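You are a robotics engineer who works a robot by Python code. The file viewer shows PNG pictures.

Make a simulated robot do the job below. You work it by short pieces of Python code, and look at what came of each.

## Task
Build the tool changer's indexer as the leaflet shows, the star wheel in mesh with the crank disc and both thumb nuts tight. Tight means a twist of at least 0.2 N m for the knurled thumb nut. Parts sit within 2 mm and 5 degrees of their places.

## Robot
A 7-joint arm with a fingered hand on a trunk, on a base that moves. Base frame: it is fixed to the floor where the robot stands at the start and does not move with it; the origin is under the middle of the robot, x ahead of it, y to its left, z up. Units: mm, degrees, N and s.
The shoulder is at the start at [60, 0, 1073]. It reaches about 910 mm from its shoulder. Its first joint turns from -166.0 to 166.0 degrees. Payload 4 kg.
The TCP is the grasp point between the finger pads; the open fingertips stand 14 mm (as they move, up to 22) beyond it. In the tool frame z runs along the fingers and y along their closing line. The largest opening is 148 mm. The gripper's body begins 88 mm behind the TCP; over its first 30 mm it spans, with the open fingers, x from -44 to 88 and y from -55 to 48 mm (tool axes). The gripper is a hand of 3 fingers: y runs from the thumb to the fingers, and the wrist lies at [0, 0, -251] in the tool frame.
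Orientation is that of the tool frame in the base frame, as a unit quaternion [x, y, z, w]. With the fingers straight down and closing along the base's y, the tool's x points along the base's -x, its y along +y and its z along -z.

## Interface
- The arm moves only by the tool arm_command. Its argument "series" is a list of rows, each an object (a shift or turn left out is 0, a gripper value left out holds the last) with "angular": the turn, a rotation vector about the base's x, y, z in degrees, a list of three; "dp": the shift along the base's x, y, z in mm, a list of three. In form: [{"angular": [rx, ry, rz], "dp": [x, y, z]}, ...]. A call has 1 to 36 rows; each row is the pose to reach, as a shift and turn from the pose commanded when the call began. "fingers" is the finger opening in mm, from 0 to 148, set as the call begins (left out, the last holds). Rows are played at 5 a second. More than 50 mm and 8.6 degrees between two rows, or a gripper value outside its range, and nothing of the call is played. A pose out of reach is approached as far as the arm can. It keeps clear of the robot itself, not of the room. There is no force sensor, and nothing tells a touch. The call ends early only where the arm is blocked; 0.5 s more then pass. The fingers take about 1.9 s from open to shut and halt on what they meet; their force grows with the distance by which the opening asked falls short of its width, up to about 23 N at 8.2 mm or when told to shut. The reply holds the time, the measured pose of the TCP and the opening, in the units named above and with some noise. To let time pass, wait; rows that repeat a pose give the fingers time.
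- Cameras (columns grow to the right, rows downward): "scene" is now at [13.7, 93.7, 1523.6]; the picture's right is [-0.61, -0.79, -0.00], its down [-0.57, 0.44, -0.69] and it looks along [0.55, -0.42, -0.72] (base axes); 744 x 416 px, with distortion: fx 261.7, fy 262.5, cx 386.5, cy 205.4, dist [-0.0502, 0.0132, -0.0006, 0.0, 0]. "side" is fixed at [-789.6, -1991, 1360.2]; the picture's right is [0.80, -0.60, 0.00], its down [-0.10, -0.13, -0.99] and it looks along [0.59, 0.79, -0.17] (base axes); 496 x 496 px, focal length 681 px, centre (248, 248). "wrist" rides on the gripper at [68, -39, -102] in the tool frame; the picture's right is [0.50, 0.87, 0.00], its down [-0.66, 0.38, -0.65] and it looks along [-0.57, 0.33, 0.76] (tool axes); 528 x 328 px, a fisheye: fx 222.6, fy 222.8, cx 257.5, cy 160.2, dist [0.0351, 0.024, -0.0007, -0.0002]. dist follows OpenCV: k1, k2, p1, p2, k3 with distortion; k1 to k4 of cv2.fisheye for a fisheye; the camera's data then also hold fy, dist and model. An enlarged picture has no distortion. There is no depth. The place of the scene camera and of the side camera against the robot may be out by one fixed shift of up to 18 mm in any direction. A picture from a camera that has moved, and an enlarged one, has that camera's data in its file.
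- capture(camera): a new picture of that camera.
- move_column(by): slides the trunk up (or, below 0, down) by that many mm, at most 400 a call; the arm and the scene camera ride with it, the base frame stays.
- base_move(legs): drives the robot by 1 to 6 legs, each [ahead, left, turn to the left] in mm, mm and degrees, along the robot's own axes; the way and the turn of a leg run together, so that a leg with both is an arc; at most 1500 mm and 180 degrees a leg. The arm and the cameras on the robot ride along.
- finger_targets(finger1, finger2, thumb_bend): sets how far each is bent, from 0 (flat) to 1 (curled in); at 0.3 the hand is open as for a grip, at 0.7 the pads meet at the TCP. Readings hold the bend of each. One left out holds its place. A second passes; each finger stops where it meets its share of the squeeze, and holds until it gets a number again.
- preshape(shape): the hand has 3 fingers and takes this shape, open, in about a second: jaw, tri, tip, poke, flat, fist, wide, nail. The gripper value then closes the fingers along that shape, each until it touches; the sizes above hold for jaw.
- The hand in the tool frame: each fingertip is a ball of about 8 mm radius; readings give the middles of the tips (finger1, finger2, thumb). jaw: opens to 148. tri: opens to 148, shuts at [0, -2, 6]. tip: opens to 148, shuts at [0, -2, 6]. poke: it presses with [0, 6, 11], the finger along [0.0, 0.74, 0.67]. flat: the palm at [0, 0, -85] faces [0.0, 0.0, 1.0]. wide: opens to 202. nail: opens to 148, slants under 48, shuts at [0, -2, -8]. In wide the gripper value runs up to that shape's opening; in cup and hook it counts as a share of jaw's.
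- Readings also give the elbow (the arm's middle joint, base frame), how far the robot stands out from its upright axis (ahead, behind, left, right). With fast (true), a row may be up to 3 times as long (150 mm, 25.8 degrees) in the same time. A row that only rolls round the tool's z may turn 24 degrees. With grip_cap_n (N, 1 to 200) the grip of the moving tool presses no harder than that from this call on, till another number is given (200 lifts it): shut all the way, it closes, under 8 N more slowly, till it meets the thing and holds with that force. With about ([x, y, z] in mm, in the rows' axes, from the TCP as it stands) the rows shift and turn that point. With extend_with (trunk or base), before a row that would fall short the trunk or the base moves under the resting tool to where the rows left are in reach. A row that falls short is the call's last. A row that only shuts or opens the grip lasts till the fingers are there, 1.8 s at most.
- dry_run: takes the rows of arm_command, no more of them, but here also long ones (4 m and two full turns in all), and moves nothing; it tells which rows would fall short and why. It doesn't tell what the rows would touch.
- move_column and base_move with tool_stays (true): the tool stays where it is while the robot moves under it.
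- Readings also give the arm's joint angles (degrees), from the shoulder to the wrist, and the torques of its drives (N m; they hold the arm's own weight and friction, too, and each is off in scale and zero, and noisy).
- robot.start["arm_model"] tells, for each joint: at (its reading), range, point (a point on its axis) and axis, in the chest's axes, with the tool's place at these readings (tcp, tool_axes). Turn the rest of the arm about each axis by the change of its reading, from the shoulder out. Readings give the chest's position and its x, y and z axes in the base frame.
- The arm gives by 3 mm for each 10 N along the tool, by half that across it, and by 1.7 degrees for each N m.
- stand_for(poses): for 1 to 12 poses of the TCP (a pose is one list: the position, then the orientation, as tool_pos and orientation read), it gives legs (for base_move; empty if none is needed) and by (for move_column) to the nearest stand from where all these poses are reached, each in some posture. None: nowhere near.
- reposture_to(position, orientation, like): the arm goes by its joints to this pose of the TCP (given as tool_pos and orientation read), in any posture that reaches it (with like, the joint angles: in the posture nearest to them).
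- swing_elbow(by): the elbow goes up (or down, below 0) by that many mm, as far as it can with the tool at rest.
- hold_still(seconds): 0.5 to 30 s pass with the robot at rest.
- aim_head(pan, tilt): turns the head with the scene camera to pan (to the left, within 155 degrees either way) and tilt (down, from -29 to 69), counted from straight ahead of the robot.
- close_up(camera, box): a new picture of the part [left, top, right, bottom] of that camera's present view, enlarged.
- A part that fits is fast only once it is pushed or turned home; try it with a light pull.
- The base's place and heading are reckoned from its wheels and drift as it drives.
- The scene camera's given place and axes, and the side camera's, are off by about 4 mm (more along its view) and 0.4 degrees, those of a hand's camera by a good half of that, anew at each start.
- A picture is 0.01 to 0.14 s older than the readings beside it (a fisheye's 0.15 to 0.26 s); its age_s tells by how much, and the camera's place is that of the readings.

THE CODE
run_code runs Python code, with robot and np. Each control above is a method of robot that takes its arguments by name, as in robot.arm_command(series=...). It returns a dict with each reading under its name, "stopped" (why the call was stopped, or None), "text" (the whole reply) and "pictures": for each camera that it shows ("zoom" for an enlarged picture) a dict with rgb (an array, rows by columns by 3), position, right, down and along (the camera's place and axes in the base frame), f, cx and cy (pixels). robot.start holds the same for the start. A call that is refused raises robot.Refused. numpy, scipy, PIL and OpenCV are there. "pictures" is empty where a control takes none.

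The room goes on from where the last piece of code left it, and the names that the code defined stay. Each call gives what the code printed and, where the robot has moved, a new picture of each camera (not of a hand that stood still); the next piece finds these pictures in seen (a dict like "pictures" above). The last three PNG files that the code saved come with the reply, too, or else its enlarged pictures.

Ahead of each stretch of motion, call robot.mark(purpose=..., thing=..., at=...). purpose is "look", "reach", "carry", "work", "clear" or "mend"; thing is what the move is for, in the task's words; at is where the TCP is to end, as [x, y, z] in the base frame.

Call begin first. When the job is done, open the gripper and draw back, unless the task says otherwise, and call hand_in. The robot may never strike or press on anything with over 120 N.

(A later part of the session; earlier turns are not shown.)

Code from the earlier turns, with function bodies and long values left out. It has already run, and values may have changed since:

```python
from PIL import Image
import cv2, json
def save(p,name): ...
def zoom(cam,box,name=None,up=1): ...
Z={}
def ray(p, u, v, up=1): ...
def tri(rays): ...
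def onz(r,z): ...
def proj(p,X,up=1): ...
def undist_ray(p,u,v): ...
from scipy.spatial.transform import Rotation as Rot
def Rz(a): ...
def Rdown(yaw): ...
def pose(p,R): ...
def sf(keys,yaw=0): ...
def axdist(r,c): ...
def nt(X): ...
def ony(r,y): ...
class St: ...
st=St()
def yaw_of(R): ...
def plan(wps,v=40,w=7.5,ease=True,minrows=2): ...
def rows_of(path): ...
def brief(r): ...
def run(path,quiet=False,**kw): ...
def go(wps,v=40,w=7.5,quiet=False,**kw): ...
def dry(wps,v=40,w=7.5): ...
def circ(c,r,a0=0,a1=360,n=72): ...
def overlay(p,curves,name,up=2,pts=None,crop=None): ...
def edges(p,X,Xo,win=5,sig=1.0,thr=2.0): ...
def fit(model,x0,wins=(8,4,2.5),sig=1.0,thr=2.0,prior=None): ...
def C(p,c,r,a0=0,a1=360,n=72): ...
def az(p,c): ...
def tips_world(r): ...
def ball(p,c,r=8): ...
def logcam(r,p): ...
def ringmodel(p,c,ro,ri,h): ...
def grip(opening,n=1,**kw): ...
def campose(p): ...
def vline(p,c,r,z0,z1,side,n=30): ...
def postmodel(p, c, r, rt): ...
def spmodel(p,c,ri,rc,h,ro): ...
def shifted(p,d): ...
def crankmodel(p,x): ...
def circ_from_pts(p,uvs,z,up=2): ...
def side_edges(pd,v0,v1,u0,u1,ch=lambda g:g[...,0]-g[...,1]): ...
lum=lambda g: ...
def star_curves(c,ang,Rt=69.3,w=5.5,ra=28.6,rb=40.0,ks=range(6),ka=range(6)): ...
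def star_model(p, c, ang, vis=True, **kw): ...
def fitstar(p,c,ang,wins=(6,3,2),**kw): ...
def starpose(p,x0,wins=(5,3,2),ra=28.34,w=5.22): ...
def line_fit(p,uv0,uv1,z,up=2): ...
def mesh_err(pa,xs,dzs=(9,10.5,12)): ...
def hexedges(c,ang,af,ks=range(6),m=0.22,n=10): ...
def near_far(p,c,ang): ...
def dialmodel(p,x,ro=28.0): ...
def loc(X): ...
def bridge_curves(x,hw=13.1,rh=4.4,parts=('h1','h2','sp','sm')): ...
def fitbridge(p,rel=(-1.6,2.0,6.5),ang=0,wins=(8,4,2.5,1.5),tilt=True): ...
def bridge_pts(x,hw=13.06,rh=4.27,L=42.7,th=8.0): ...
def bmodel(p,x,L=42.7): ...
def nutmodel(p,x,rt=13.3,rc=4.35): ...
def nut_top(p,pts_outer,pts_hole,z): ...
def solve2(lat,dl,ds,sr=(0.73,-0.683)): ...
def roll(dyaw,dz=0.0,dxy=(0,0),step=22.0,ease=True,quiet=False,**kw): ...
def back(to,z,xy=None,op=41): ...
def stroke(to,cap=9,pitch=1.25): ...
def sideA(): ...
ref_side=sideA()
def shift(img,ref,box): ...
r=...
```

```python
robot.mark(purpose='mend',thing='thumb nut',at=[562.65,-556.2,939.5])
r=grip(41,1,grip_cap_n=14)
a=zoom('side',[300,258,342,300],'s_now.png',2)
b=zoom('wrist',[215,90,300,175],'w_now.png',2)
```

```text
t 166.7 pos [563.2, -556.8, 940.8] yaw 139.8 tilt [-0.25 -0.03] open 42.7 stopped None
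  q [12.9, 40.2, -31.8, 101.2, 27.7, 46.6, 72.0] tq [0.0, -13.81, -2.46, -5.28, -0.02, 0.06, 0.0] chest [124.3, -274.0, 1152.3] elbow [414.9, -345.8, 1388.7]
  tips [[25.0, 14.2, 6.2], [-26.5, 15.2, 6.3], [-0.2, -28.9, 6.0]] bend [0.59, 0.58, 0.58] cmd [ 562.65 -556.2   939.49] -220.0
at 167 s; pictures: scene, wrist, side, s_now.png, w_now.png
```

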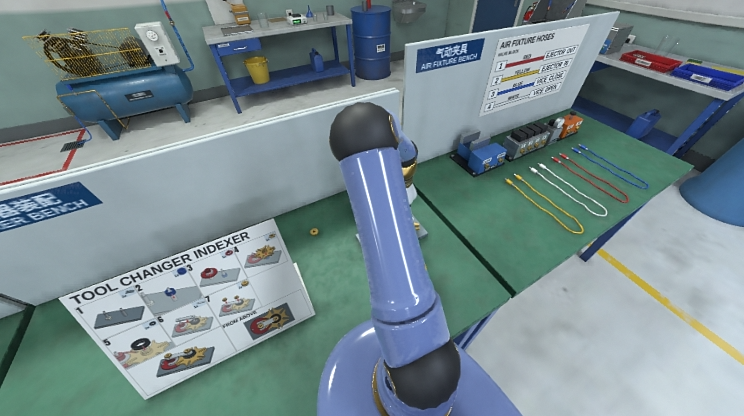

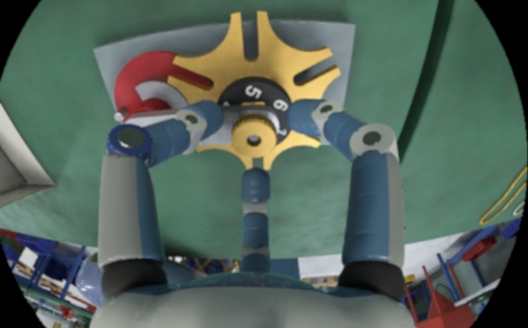

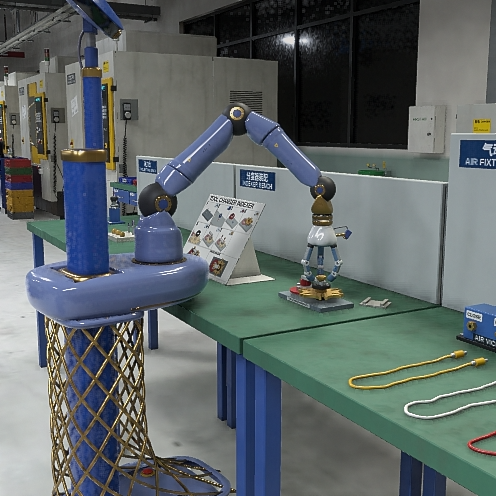

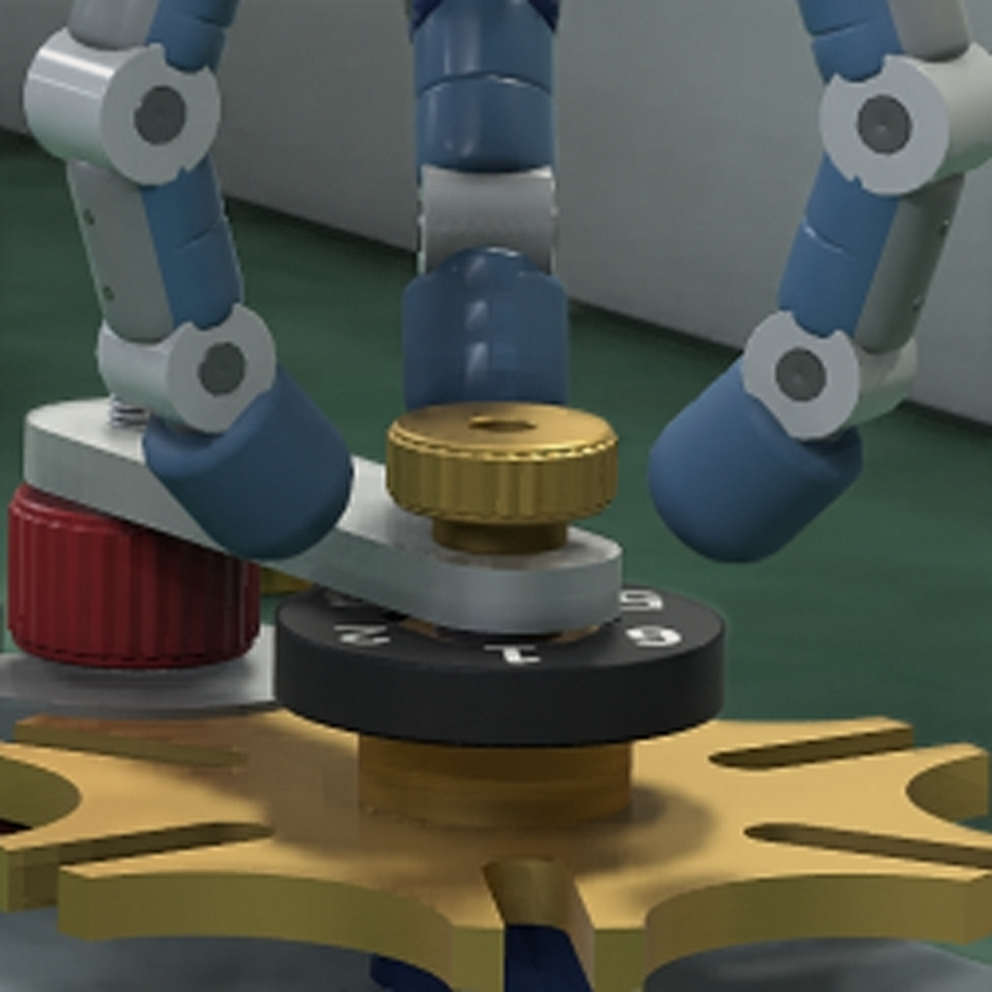

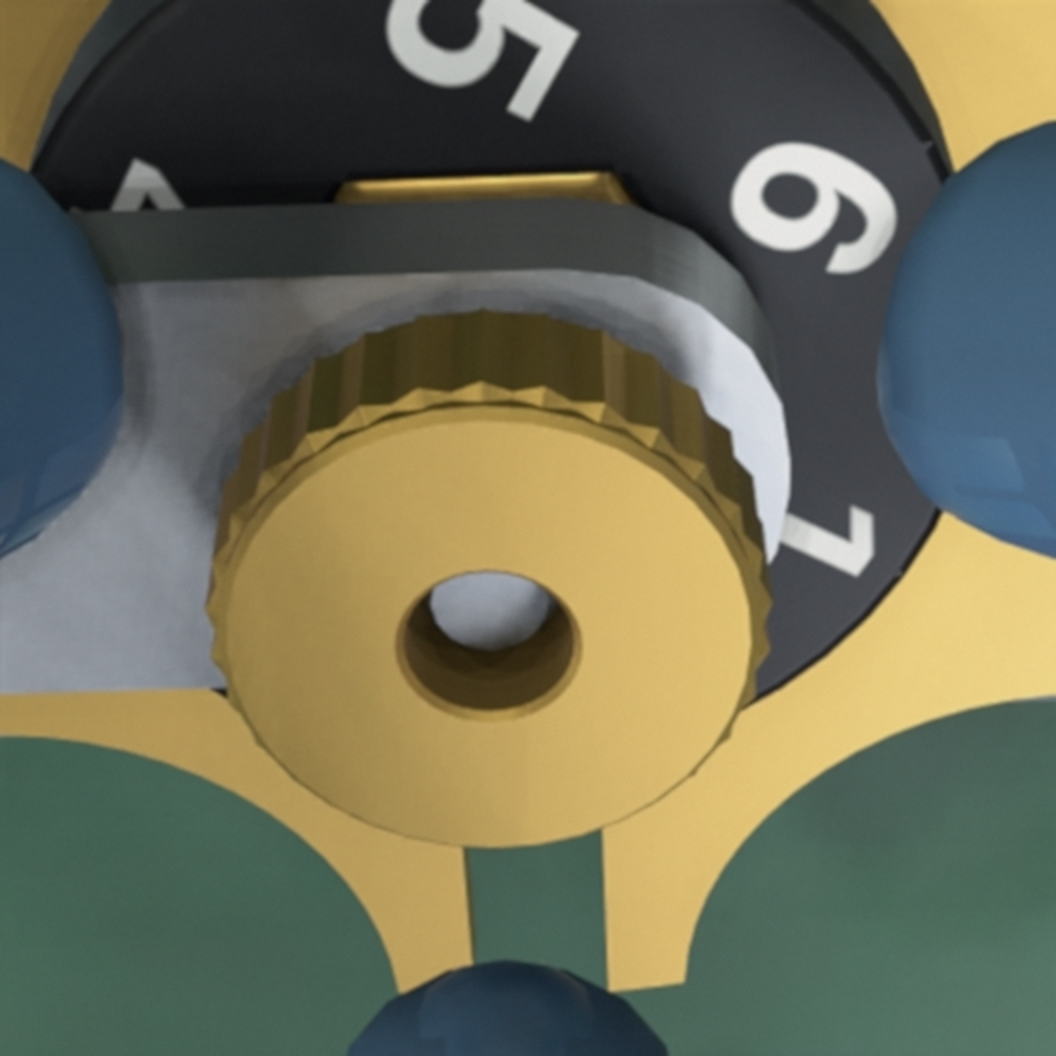

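```python
robot.mark(purpose='work',thing='thumb nut',at=[563.0,-555.8,938.0])
r=run([np.r_[562.85,-556.0,938.8,-226],np.r_[563.0,-555.8,938.0,-232]])
a=zoom('side',[300,258,342,300],'s_1.png',2)
r=grip(0,1,grip_cap_n=15)
a=zoom('side',[300,258,342,300],'s_now.png',2)
b=zoom('wrist',[215,90,300,175],'w_now.png',2)
```

```text
t 167.5 pos [565.3, -555.1, 938.9] yaw 127.8 tilt [ 0.21 -0.36] open 41.9 stopped None
  q [10.8, 40.9, -34.4, 101.7, 30.4, 46.6, 82.1] tq [-0.05, -14.19, -2.78, -4.98, -0.05, 0.04, 0.01] chest [124.3, -273.8, 1152.3] elbow [419.4, -339.3, 1387.0]
  tips [[24.7, 14.4, 5.8], [-24.4, 15.3, 5.7], [-0.2, -28.9, 6.0]] bend [0.59, 0.58, 0.58] cmd [ 563.  -555.8  938. ] -232.0
t 169.1 pos [564.0, -557.0, 937.5] yaw 127.8 tilt [ 0.1  -0.31] open 22.0 stopped None
  q [10.8, 41.0, -34.4, 101.7, 30.4, 46.6, 82.0] tq [-0.34, -13.85, -2.56, -5.8, 0.0, 0.08, 0.02] chest [124.4, -274.0, 1152.3] elbow [419.0, -340.6, 1388.3]
  tips [[16.0, 9.2, 5.9], [-16.2, 7.9, 6.6], [0.5, -18.5, 5.3]] bend [0.65, 0.65, 0.64] cmd [ 563.  -555.8  938. ] -232.0
at 169 s; pictures: scene, wrist, side, s_1.png, s_now.png, w_now.png
```

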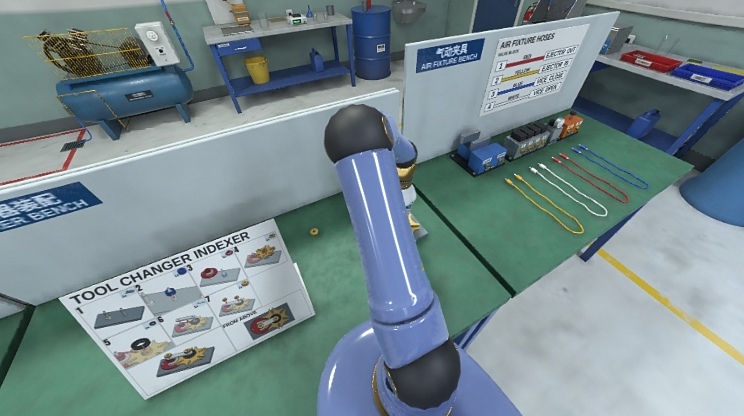

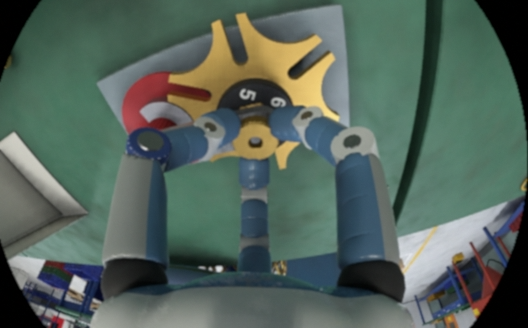

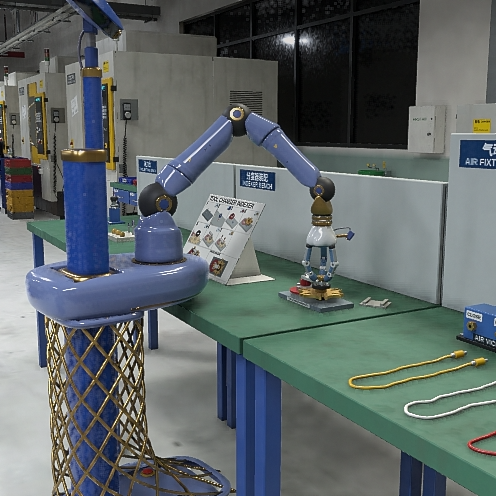

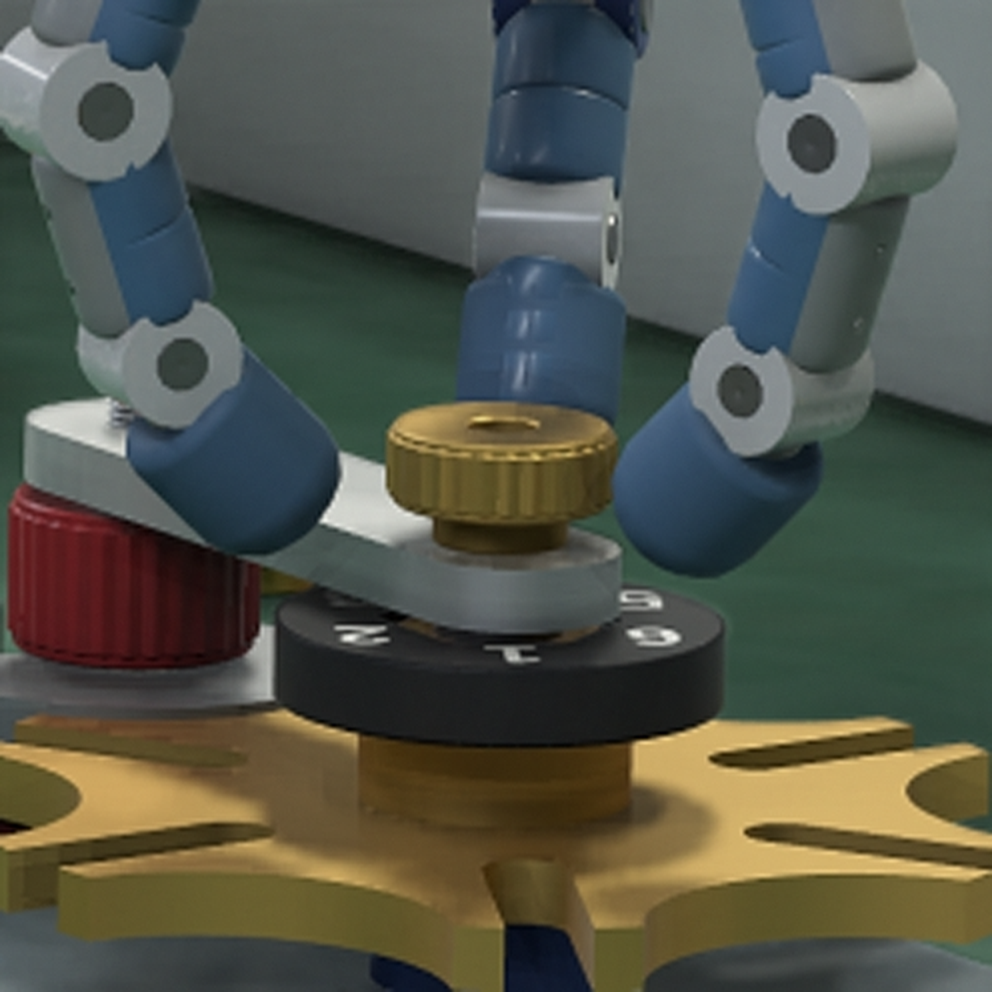

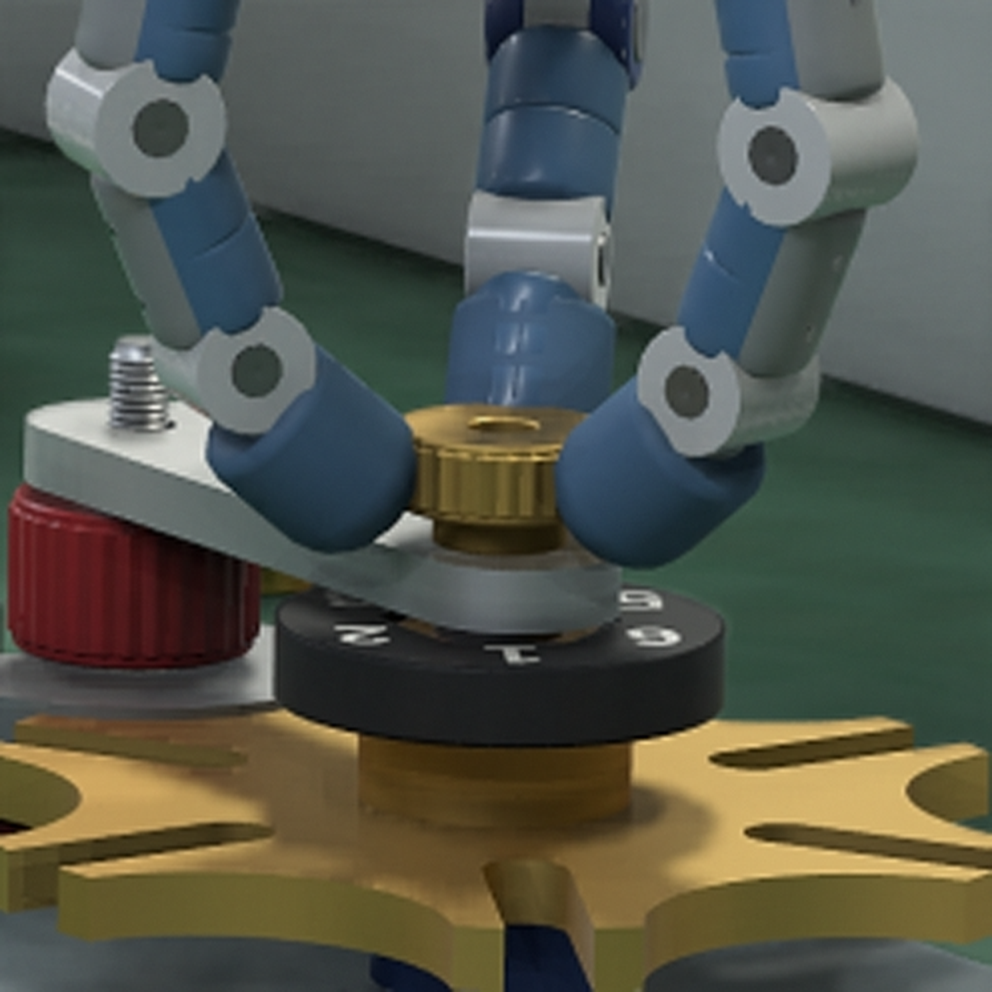

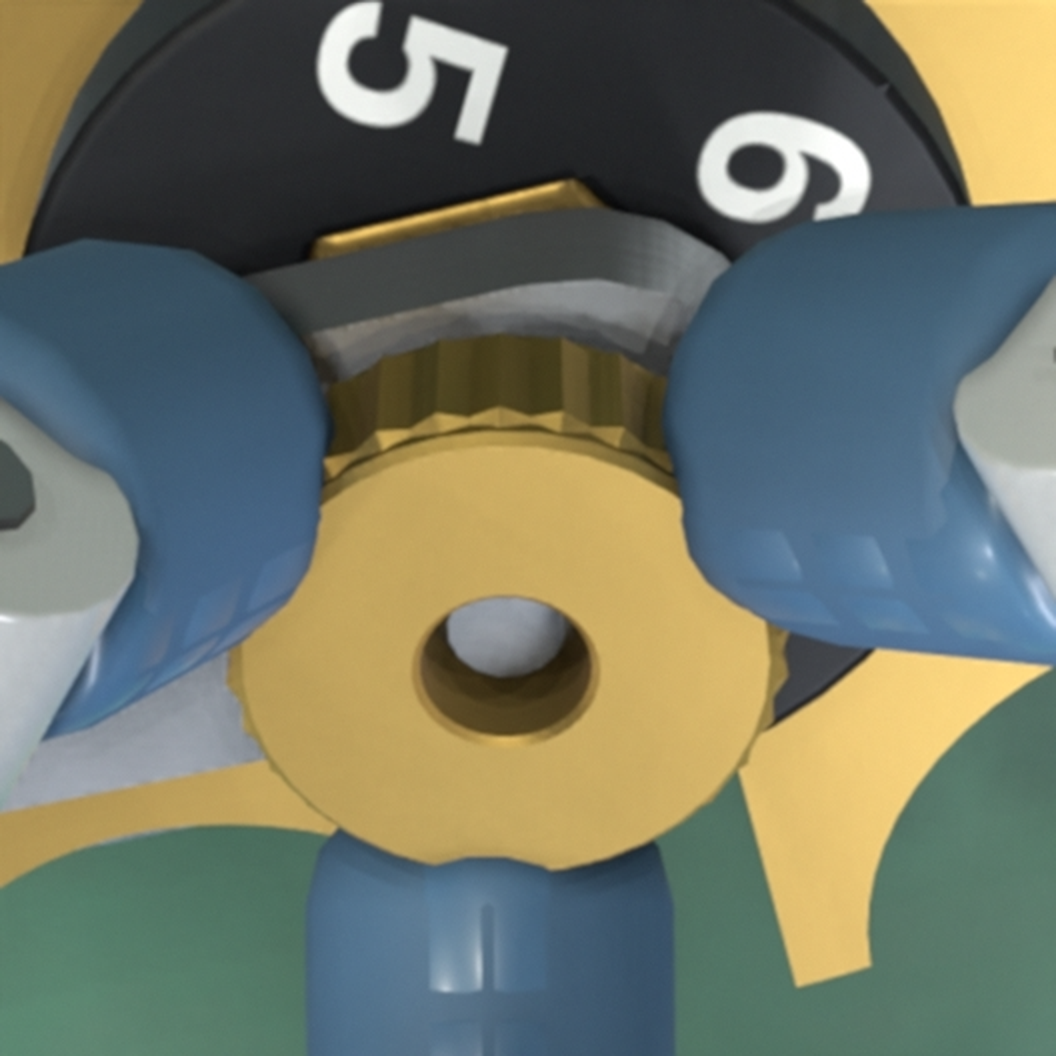

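```python
tl=[]
for k,d in enumerate([12,8,8,8]):
    r=roll(-d,-0.4 if k==0 else 0,step=15,ease=False,quiet=True)
    sh=shift(sideA(),ref_side,(20,250,100,330))
    tl.append(zoom('wrist',[215,90,300,175])['rgb'])
    print(st.yaw,'tq',r['joint torques'],'open',r['opening'],'yaw %.1f'%yaw_of(Rot.from_quat(r['orientation']).as_matrix()),'plate',sh[0],r['clock'],r['fingertips'],r['bend'])
    if abs(r['joint torques'][6])>0.35 or abs(sh[0])>3 or max(r['bend'])>0.665: break
Image.fromarray(np.hstack(tl)).save('tl.png')
a=zoom('side',[300,258,342,300],'s_now.png',2)
```

```text
-244.0 tq [1.58, -13.55, -3.8, -6.17, -0.09, -0.67, 0.16] open 22.0 yaw 116.0 plate 1 170.4 [[18.5, 7.5, 5.7], [-14.7, 9.7, 5.7], [0.5, -18.5, 5.3]] [0.64, 0.65, 0.64]
-252.0 tq [1.4, -12.49, -4.22, -4.85, -0.25, -0.42, 0.3] open 22.1 yaw 108.4 plate 1 171.0 [[18.3, 6.7, 5.7], [-13.6, 12.2, 6.5], [-0.6, -17.2, 5.0]] [0.64, 0.65, 0.64]
-260.0 tq [-0.01, -13.44, -2.14, -4.14, 0.34, 0.49, 0.18] open 22.2 yaw 100.6 plate 1 171.7 [[11.5, 12.0, 5.3], [-16.0, 12.0, 5.7], [0.5, -18.3, 5.0]] [0.66, 0.64, 0.63]
-268.0 tq [-1.75, -13.28, -1.19, -5.36, 1.01, 0.49, 0.32] open 22.1 yaw 92.4 plate 1 172.4 [[13.7, 9.9, 4.9], [-14.2, 12.1, 5.4], [0.5, -18.3, 5.0]] [0.66, 0.65, 0.63]
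at 172 s; pictures: scene, wrist, side, s_now.png
```

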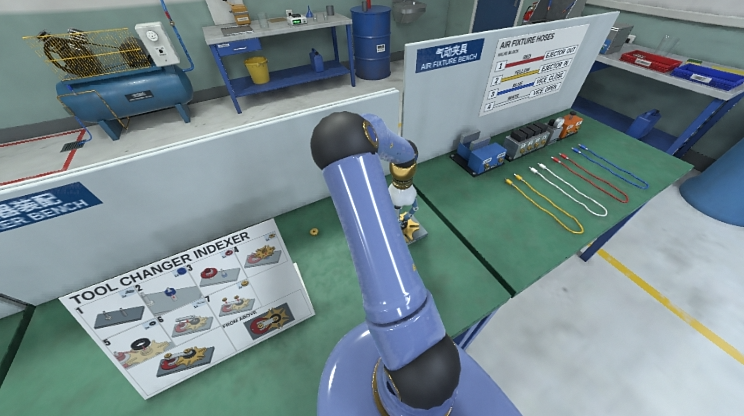

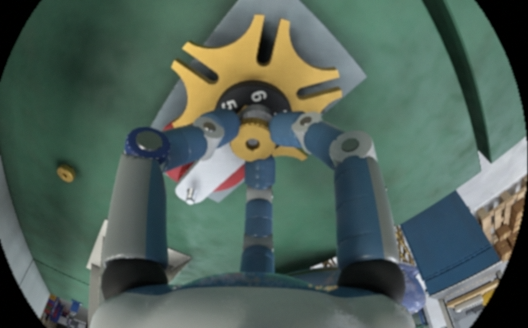

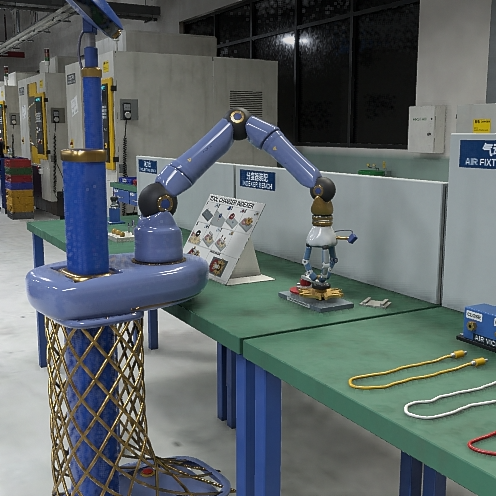

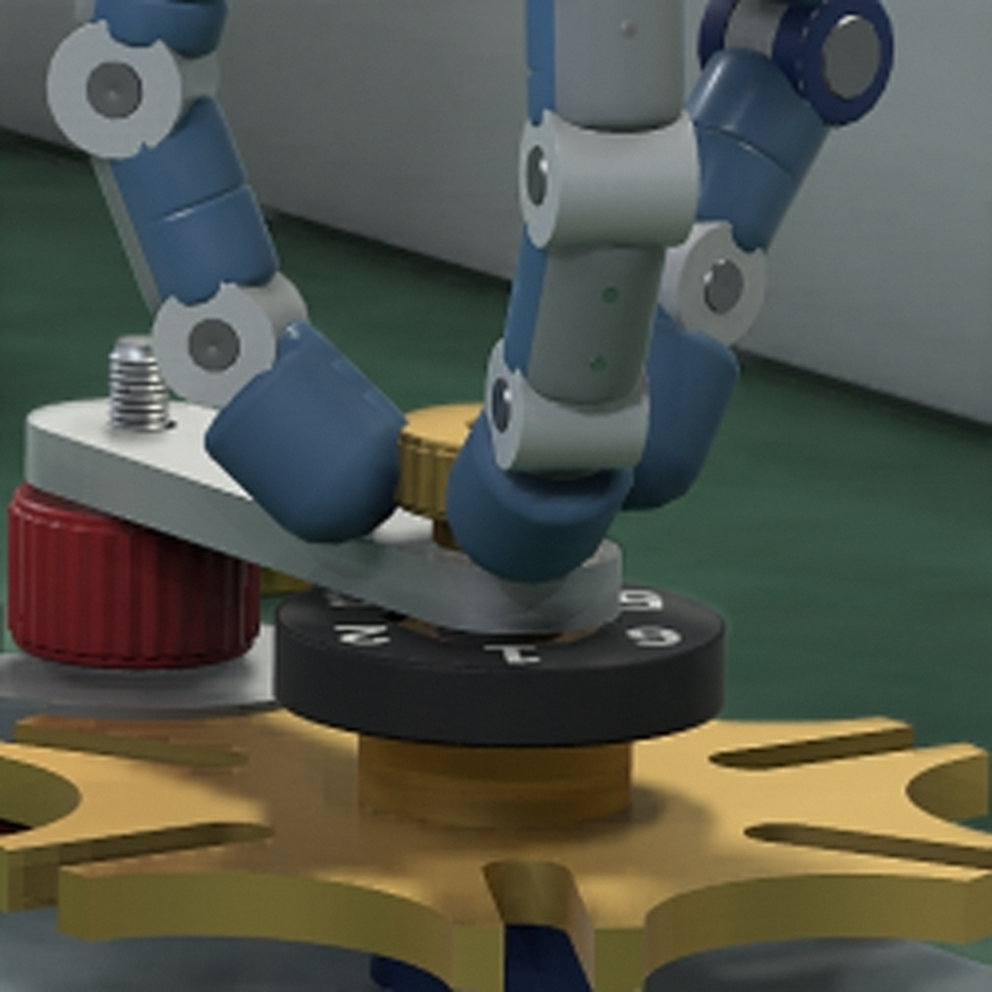

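```python
im=np.vstack([np.hstack(tl[:2]),np.hstack(tl[2:])])
Image.fromarray(im).save('tl2.png')
print(im.shape)
```

```text
(1056, 1056, 3)
at 172 s; pictures: tl2.png
```

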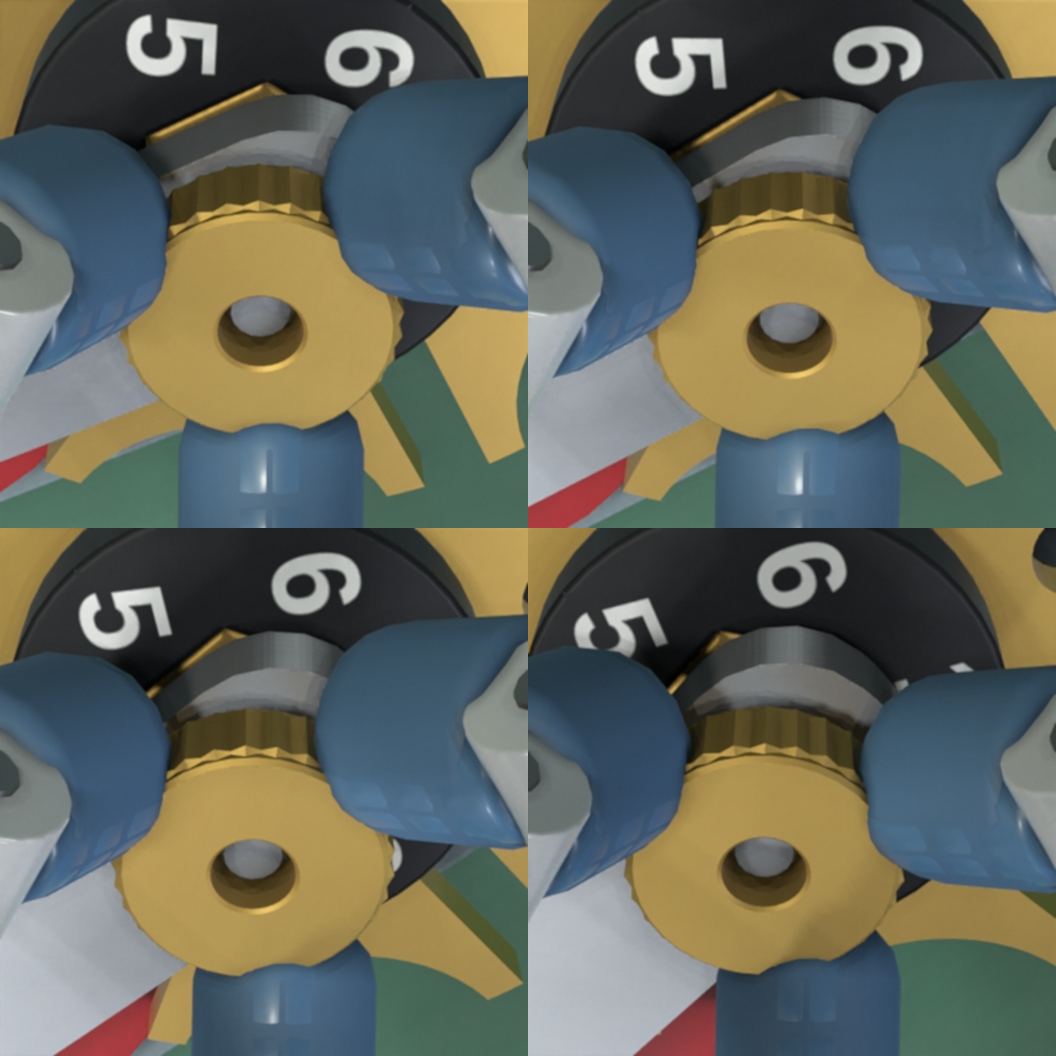

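```python
wps=[((563.0,-555.8,962),-266),((600,-500,985),-232),((720,-350,945),-130),((744,-316,897),-100)]
path=plan(wps,v=40,w=8.0)
print(len(path)); print(np.round(np.array(path),1)[:8])
d=robot.dry_run(series=rows_of(path)); print(d['text'])
```

```text
24
[[ 563.  -555.8  953.  -267.1]
 [ 565.3 -552.2  970.2 -261.7]
 [ 573.2 -540.   977.8 -254. ]
 [ 582.6 -525.7  982.1 -246.3]
 [ 592.2 -511.3  984.4 -238.6]
 [ 601.3 -498.3  985.  -230.9]
 [ 610.2 -486.2  984.6 -223.2]
 [ 619.4 -474.1  983.8 -215.5]]
every row is in reach
fingertips at the last pose, as now bent (base frame): [[758.0, -306.0, 892.0], [755.0, -332.0, 891.0], [727.0, -313.0, 892.0]]
at 172 s; pictures: scene, wrist, side
```

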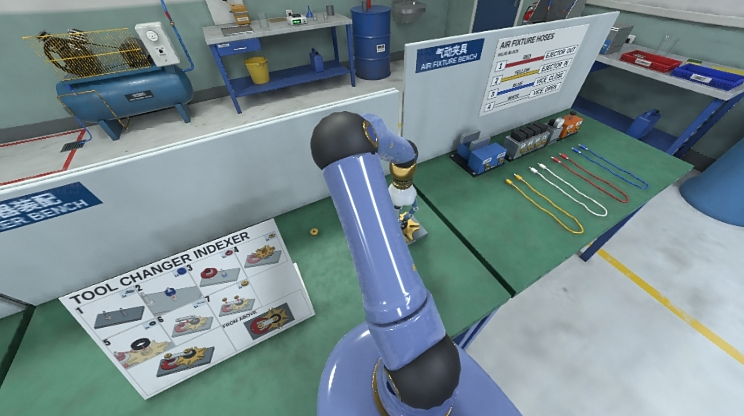

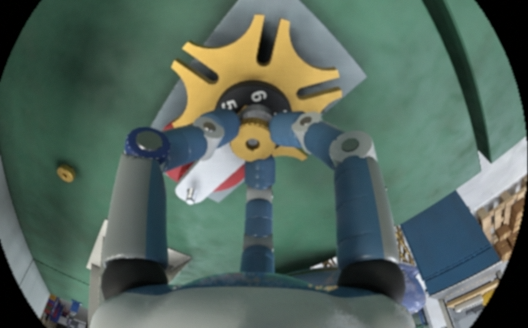

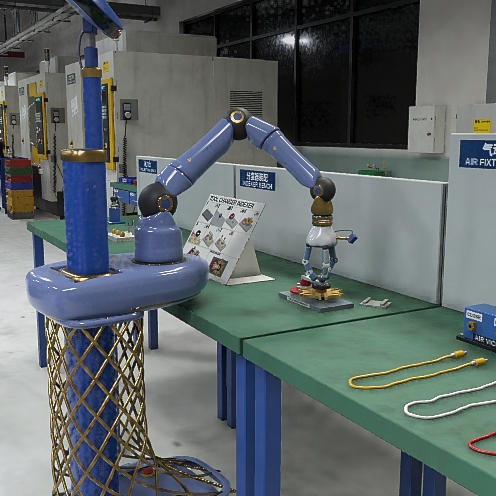

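```python
robot.mark(purpose='clear',thing='thumb nut',at=[563.0,-555.8,962])
r=grip(48,1,grip_cap_n=9)
robot.mark(purpose='reach',thing='thumb nut',at=[744,-316,897])
r=run(plan(wps,v=40,w=8.0))
Z['w50']=zoom('wrist',[215,60,300,145],'w_now.png',2)
Z['d50']=zoom('side',[300,258,342,300],'s_now.png',2)
```

```text
t 173.8 pos [565.8, -556.6, 937.5] yaw 91.9 tilt [ 0.16 -0.16] open 50.5 stopped None
  q [5.6, 44.2, -42.2, 101.4, 37.9, 49.4, 112.4] tq [0.27, -13.89, -3.31, -5.0, -0.05, 0.02, 0.03] chest [124.4, -273.9, 1152.3] elbow [432.0, -322.7, 1375.8]
  tips [[27.9, 16.7, 6.3], [-29.0, 16.9, 4.8], [0.2, -31.9, 5.8]] bend [0.57, 0.56, 0.57] cmd [ 563.  -555.8  937.6] -268.0
t 178.9 pos [744.4, -317.4, 897.6] yaw -99.8 tilt [-0.01 -0.16] open 50.1 stopped None
  q [2.3, 53.0, -3.2, 76.8, 3.2, 50.4, 3.6] tq [0.18, -17.87, -0.06, -5.68, -0.02, 0.04, -0.01] chest [124.5, -273.9, 1152.3] elbow [475.4, -288.7, 1327.8]
  tips [[27.5, 16.0, 5.2], [-27.6, 14.7, 4.7], [0.2, -31.9, 5.8]] bend [0.57, 0.57, 0.57] cmd [ 744. -316.  897.] -100.0
at 179 s; pictures: scene, wrist, side, w_now.png, s_now.png
```

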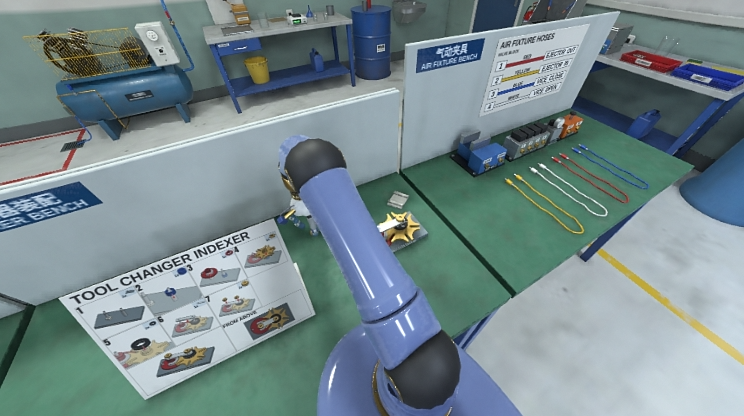

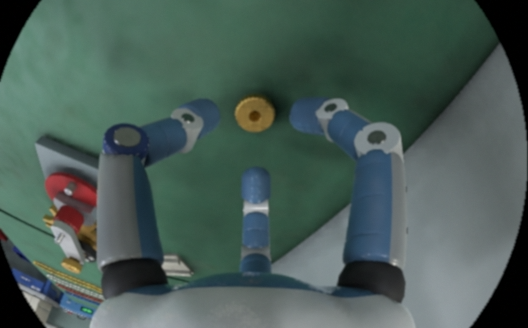

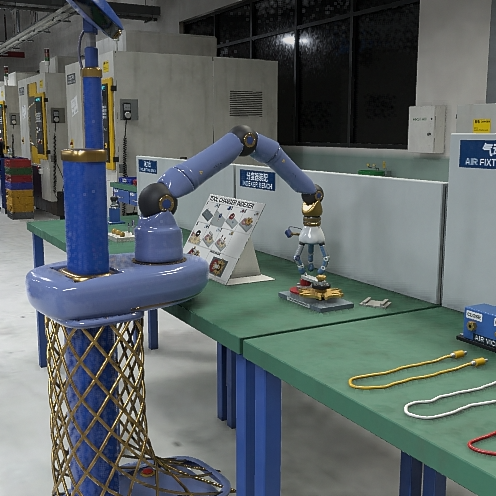

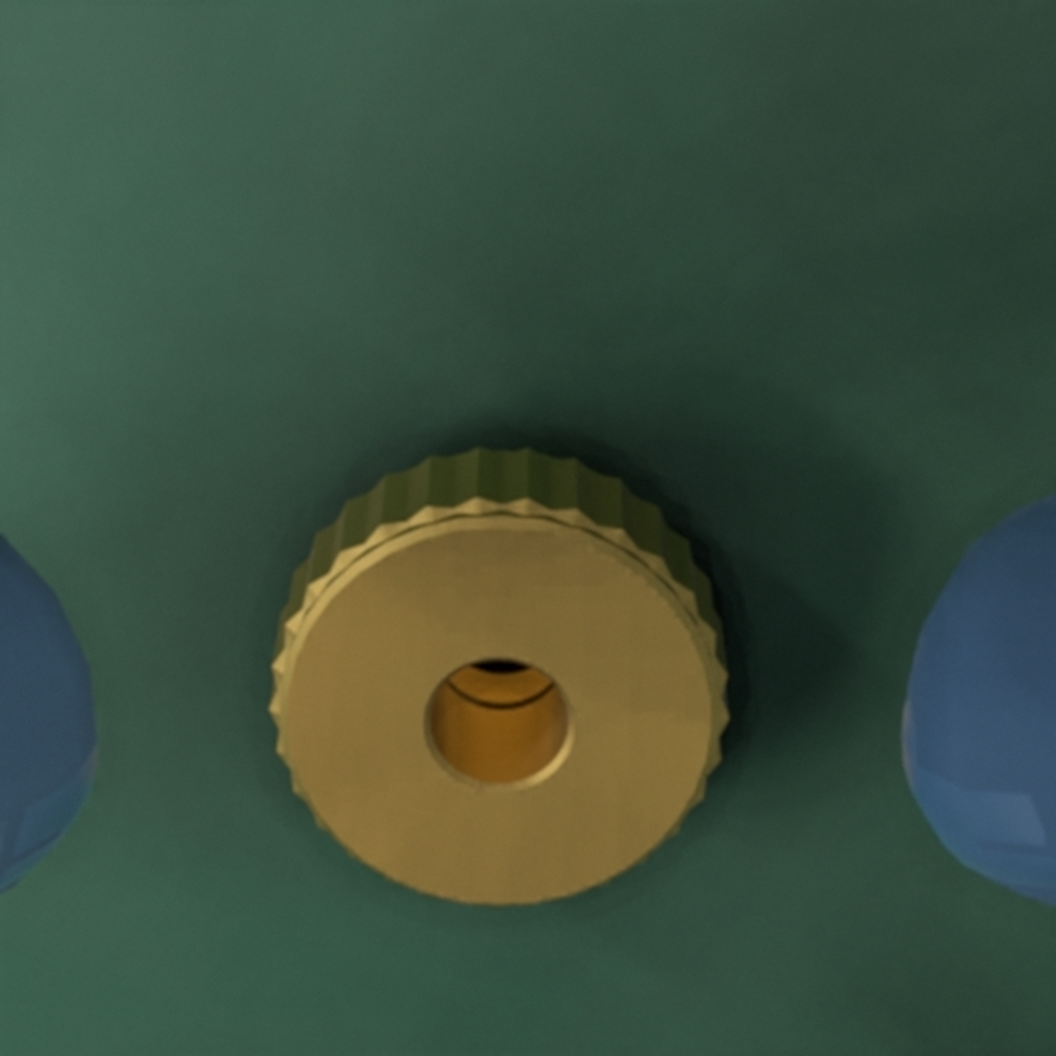

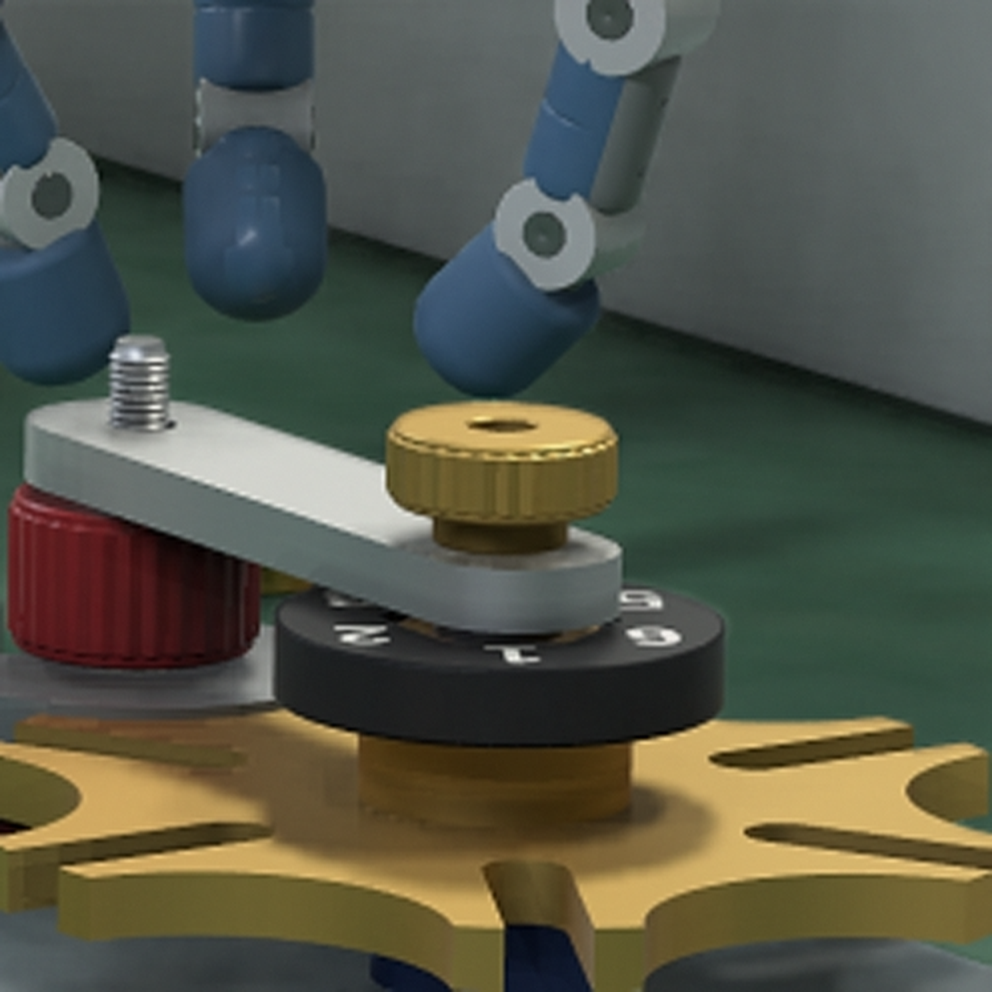

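```python
def nut_tool(p,u,v,wpx,D=28.7):
    o,d=ray(p,u,v,2)
    depth=p['f']*2*D/wpx
    X=o+d*depth/(d@np.array(p['along']))
    t,R=campose(p)
    return R.T@(X-t),X,t,R
P0=nut_tool(b,506,668,562); print(P0[:3])
P1=nut_tool(Z['w50'],499,724,461); print(P1[:3])
dT=P1[0]-P0[0]; print(dT, P1[3]@dT, st.p+P1[3]@dT)
# with known height
o,d=ray(Z['w50'],499,724,2); print(onz((o,d),861))
```

```text
(array([-2.56,  0.46,  7.57]), array([ 561.97, -553.42,  929.71]), array([ 563.87, -555.11,  937.29]))
(array([-1.88, -0.71, 38.18]), array([ 742.82, -318.43,  858.1 ]), array([ 743.89, -316.64,  896.28]))
[ 0.68 -1.16 30.6 ] [ -1.07   0.82 -30.6 ] [ 742.93 -315.18  866.4 ]
[ 742.3  -316.86  861.  ]
at 179 s; pictures: none, as the robot has not moved
```

```python
robot.mark(purpose='reach',thing='thumb nut',at=[743.0,-315.3,867.4])
r=run([np.r_[743.5,-315.6,887,-100],np.r_[743.0,-315.3,875,-100],np.r_[743.0,-315.3,869,-100],np.r_[743.0,-315.3,867.4,-100]])
Z['w51']=zoom('wrist',[215,90,300,175],'w_0.png',2)
r=grip(0,1,grip_cap_n=9)
Z['w52']=zoom('wrist',[215,90,300,175],'w_now.png',2)
```

```text
t 180.0 pos [742.5, -315.7, 866.9] yaw -100.1 tilt [-0.07  0.09] open 50.1 stopped None
  q [2.3, 56.0, -3.0, 77.0, 3.4, 47.1, 3.7] tq [0.23, -17.93, -0.18, -5.68, -0.03, 0.01, 0.02] chest [124.4, -273.9, 1152.3] elbow [480.0, -287.8, 1311.1]
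  tips [[27.5, 16.0, 5.2], [-27.6, 14.7, 4.7], [0.2, -31.9, 5.8]] bend [0.57, 0.57, 0.57] cmd [ 743.  -315.3  867.4] -100.0
t 181.9 pos [742.5, -315.8, 867.2] yaw -100.1 tilt [-0.07  0.09] open 22.5 stopped None
  q [2.3, 55.9, -3.0, 77.0, 3.4, 47.1, 3.7] tq [0.08, -17.28, -0.12, -5.8, -0.02, 0.0, 0.01] chest [124.4, -273.9, 1152.3] elbow [480.0, -287.8, 1311.1]
  tips [[15.4, 8.7, 4.6], [-18.6, 10.5, 5.3], [0.2, -18.5, 6.3]] bend [0.65, 0.63, 0.64] cmd [ 743.  -315.3  867.4] -100.0
at 182 s; pictures: scene, wrist, side, w_0.png, w_now.png
```

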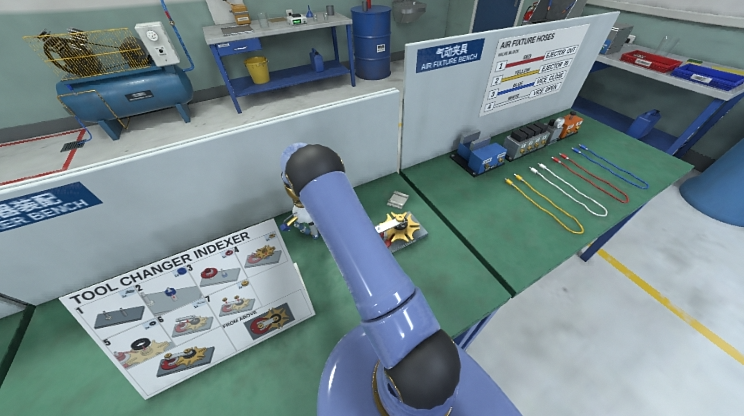

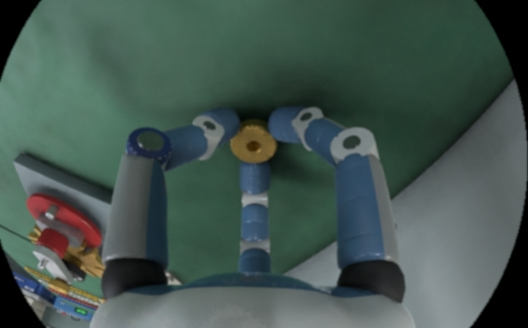

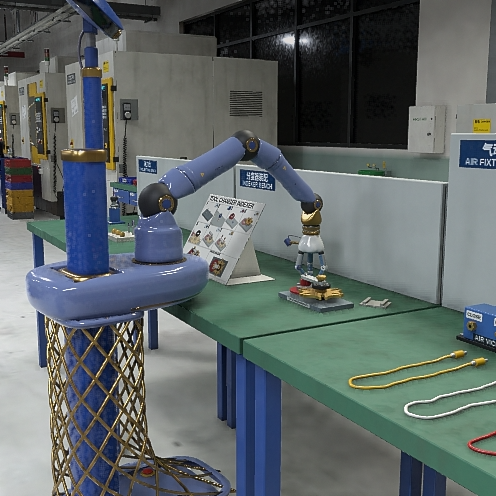

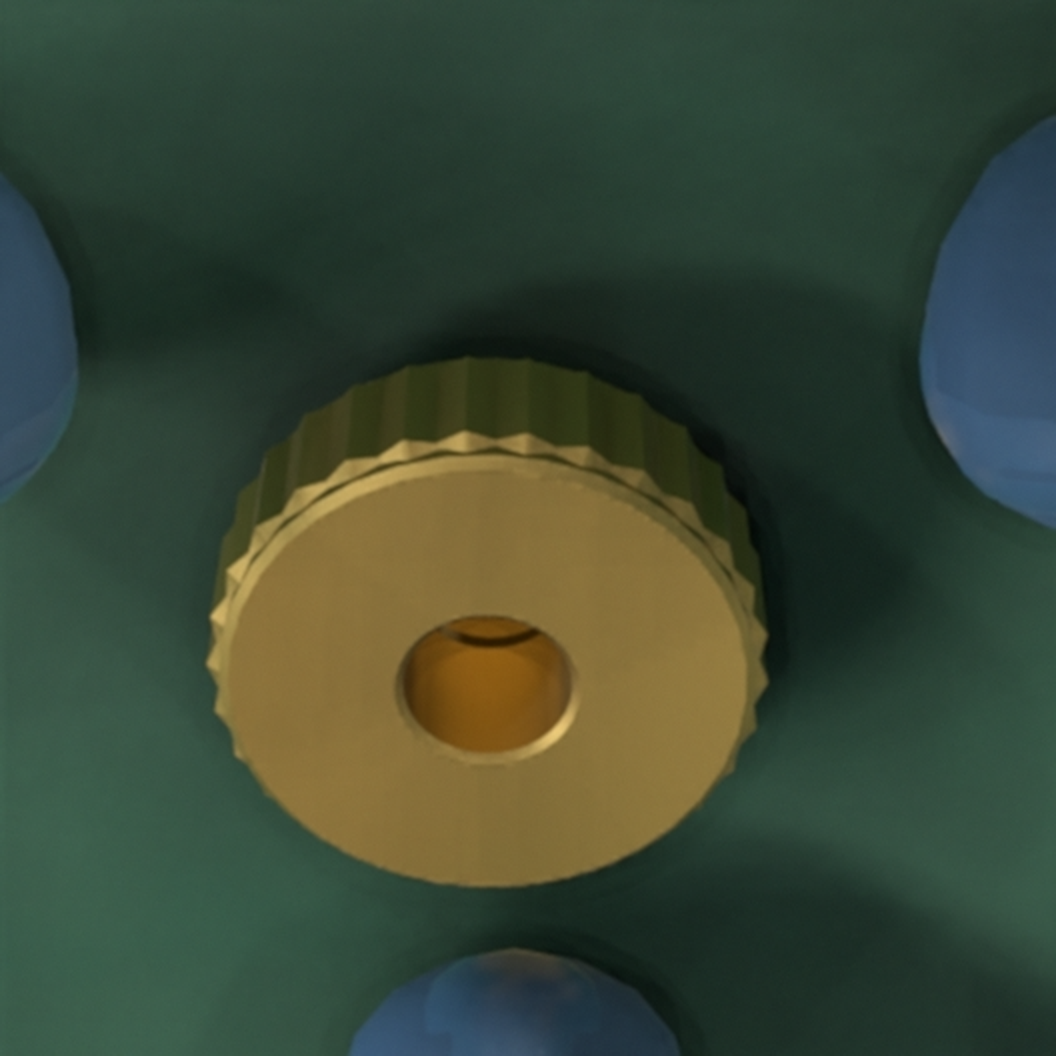

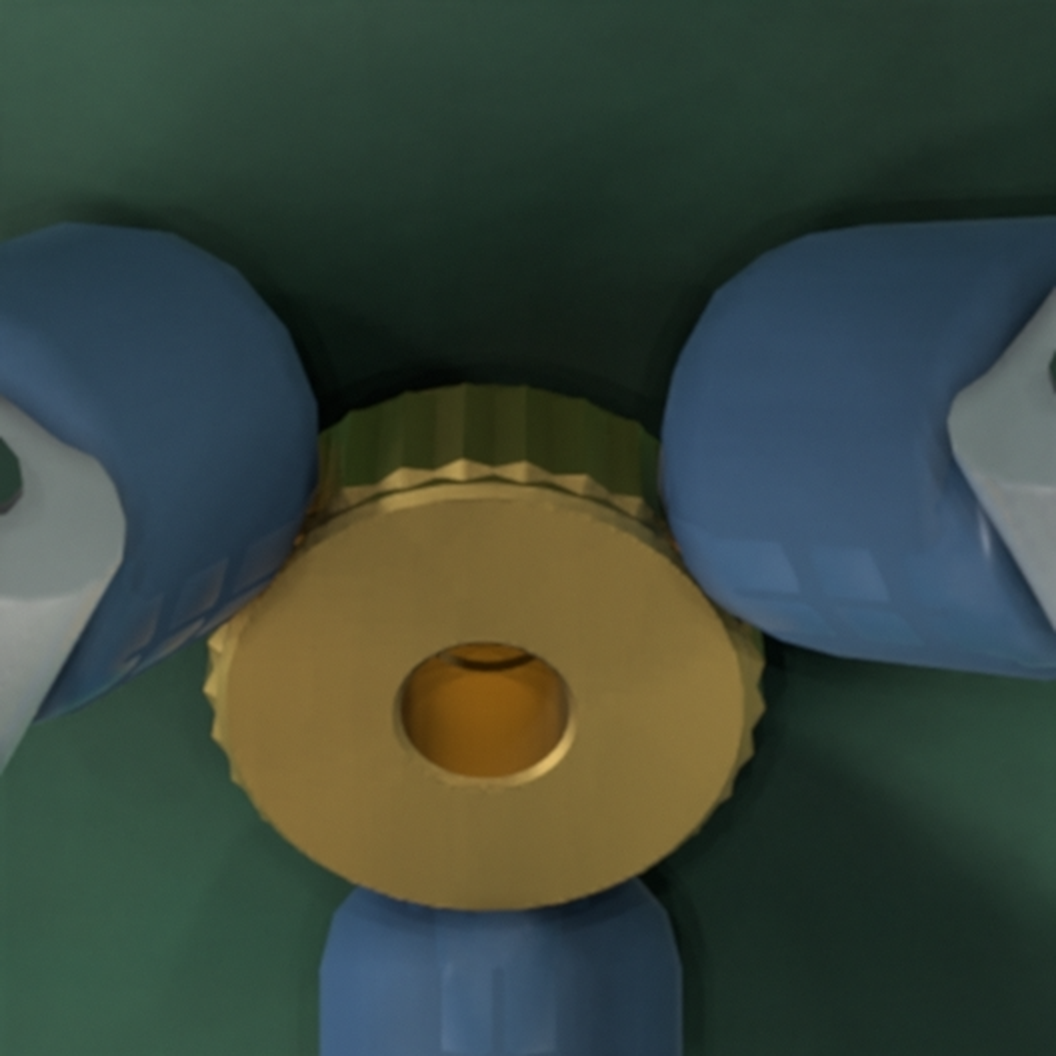

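```python
robot.mark(purpose='carry',thing='thumb nut',at=[573.7,-476.7,955])
wps=[((743.0,-315.3,890),-99),((700,-358,955),-68),((605,-448,978),0),((573.7,-476.7,966),22),((573.7,-476.7,955),25)]
path=plan(wps,v=35,w=8.0)
print(len(path)); print(np.round(np.array(path),1))
d=robot.dry_run(series=rows_of(path)); print(d['text'])
if 'every row is in reach' in d['text']:
    r=run(path)
    Z['w53']=zoom('wrist',[215,90,300,175],'w_now.png',2)
    Z['d53']=zoom('side',[285,250,327,292],'s_now.png',2)
```

```text
19
[[ 743.  -315.3  880.7  -99.6]
 [ 740.5 -317.8  906.6  -96.1]
 [ 730.2 -328.1  927.5  -88.6]
 [ 719.  -339.2  940.9  -81. ]
 [ 707.8 -350.4  950.4  -73.4]
 [ 697.  -360.9  956.4  -65.8]
 [ 686.5 -371.1  960.9  -58.3]
 [ 675.9 -381.2  964.9  -50.7]
 [ 665.4 -391.3  968.4  -43.1]
 [ 654.8 -401.3  971.4  -35.6]
 [ 644.3 -411.3  973.9  -28. ]
 [ 633.7 -421.2  975.8  -20.4]
 [ 623.1 -431.2  977.1  -12.8]
 [ 612.4 -441.1  977.8   -5.3]
 [ 601.4 -451.3  977.9    2.3]
 [ 587.5 -464.1  975.8    9.9]
 [ 576.1 -474.5  970.7   17.4]
 [ 573.7 -476.7  964.4   22.7]
 [ 573.7 -476.7  955.    25. ]]
every row is in reach
fingertips at the last pose, as now bent (base frame): [[558.0, -475.0, 950.0], [588.0, -459.0, 949.0], [583.0, -494.0, 949.0]]
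t 186.2 pos [575.9, -477.2, 953.7] yaw 25.1 tilt [0. 0.] open 22.4 stopped None
  q [47.2, 32.6, 25.0, 108.6, -19.5, 43.0, -126.4] tq [-0.27, -13.4, 1.52, -5.2, -0.05, 0.03, 0.05] chest [124.6, -274.1, 1152.3] elbow [335.9, -416.4, 1419.2]
  tips [[15.4, 8.7, 4.6], [-18.0, 12.1, 4.4], [0.2, -15.7, 4.6]] bend [0.65, 0.63, 0.65] cmd [ 573.7 -476.7  955. ] 25.0
at 186 s; pictures: scene, wrist, side, w_now.png, s_now.png
```

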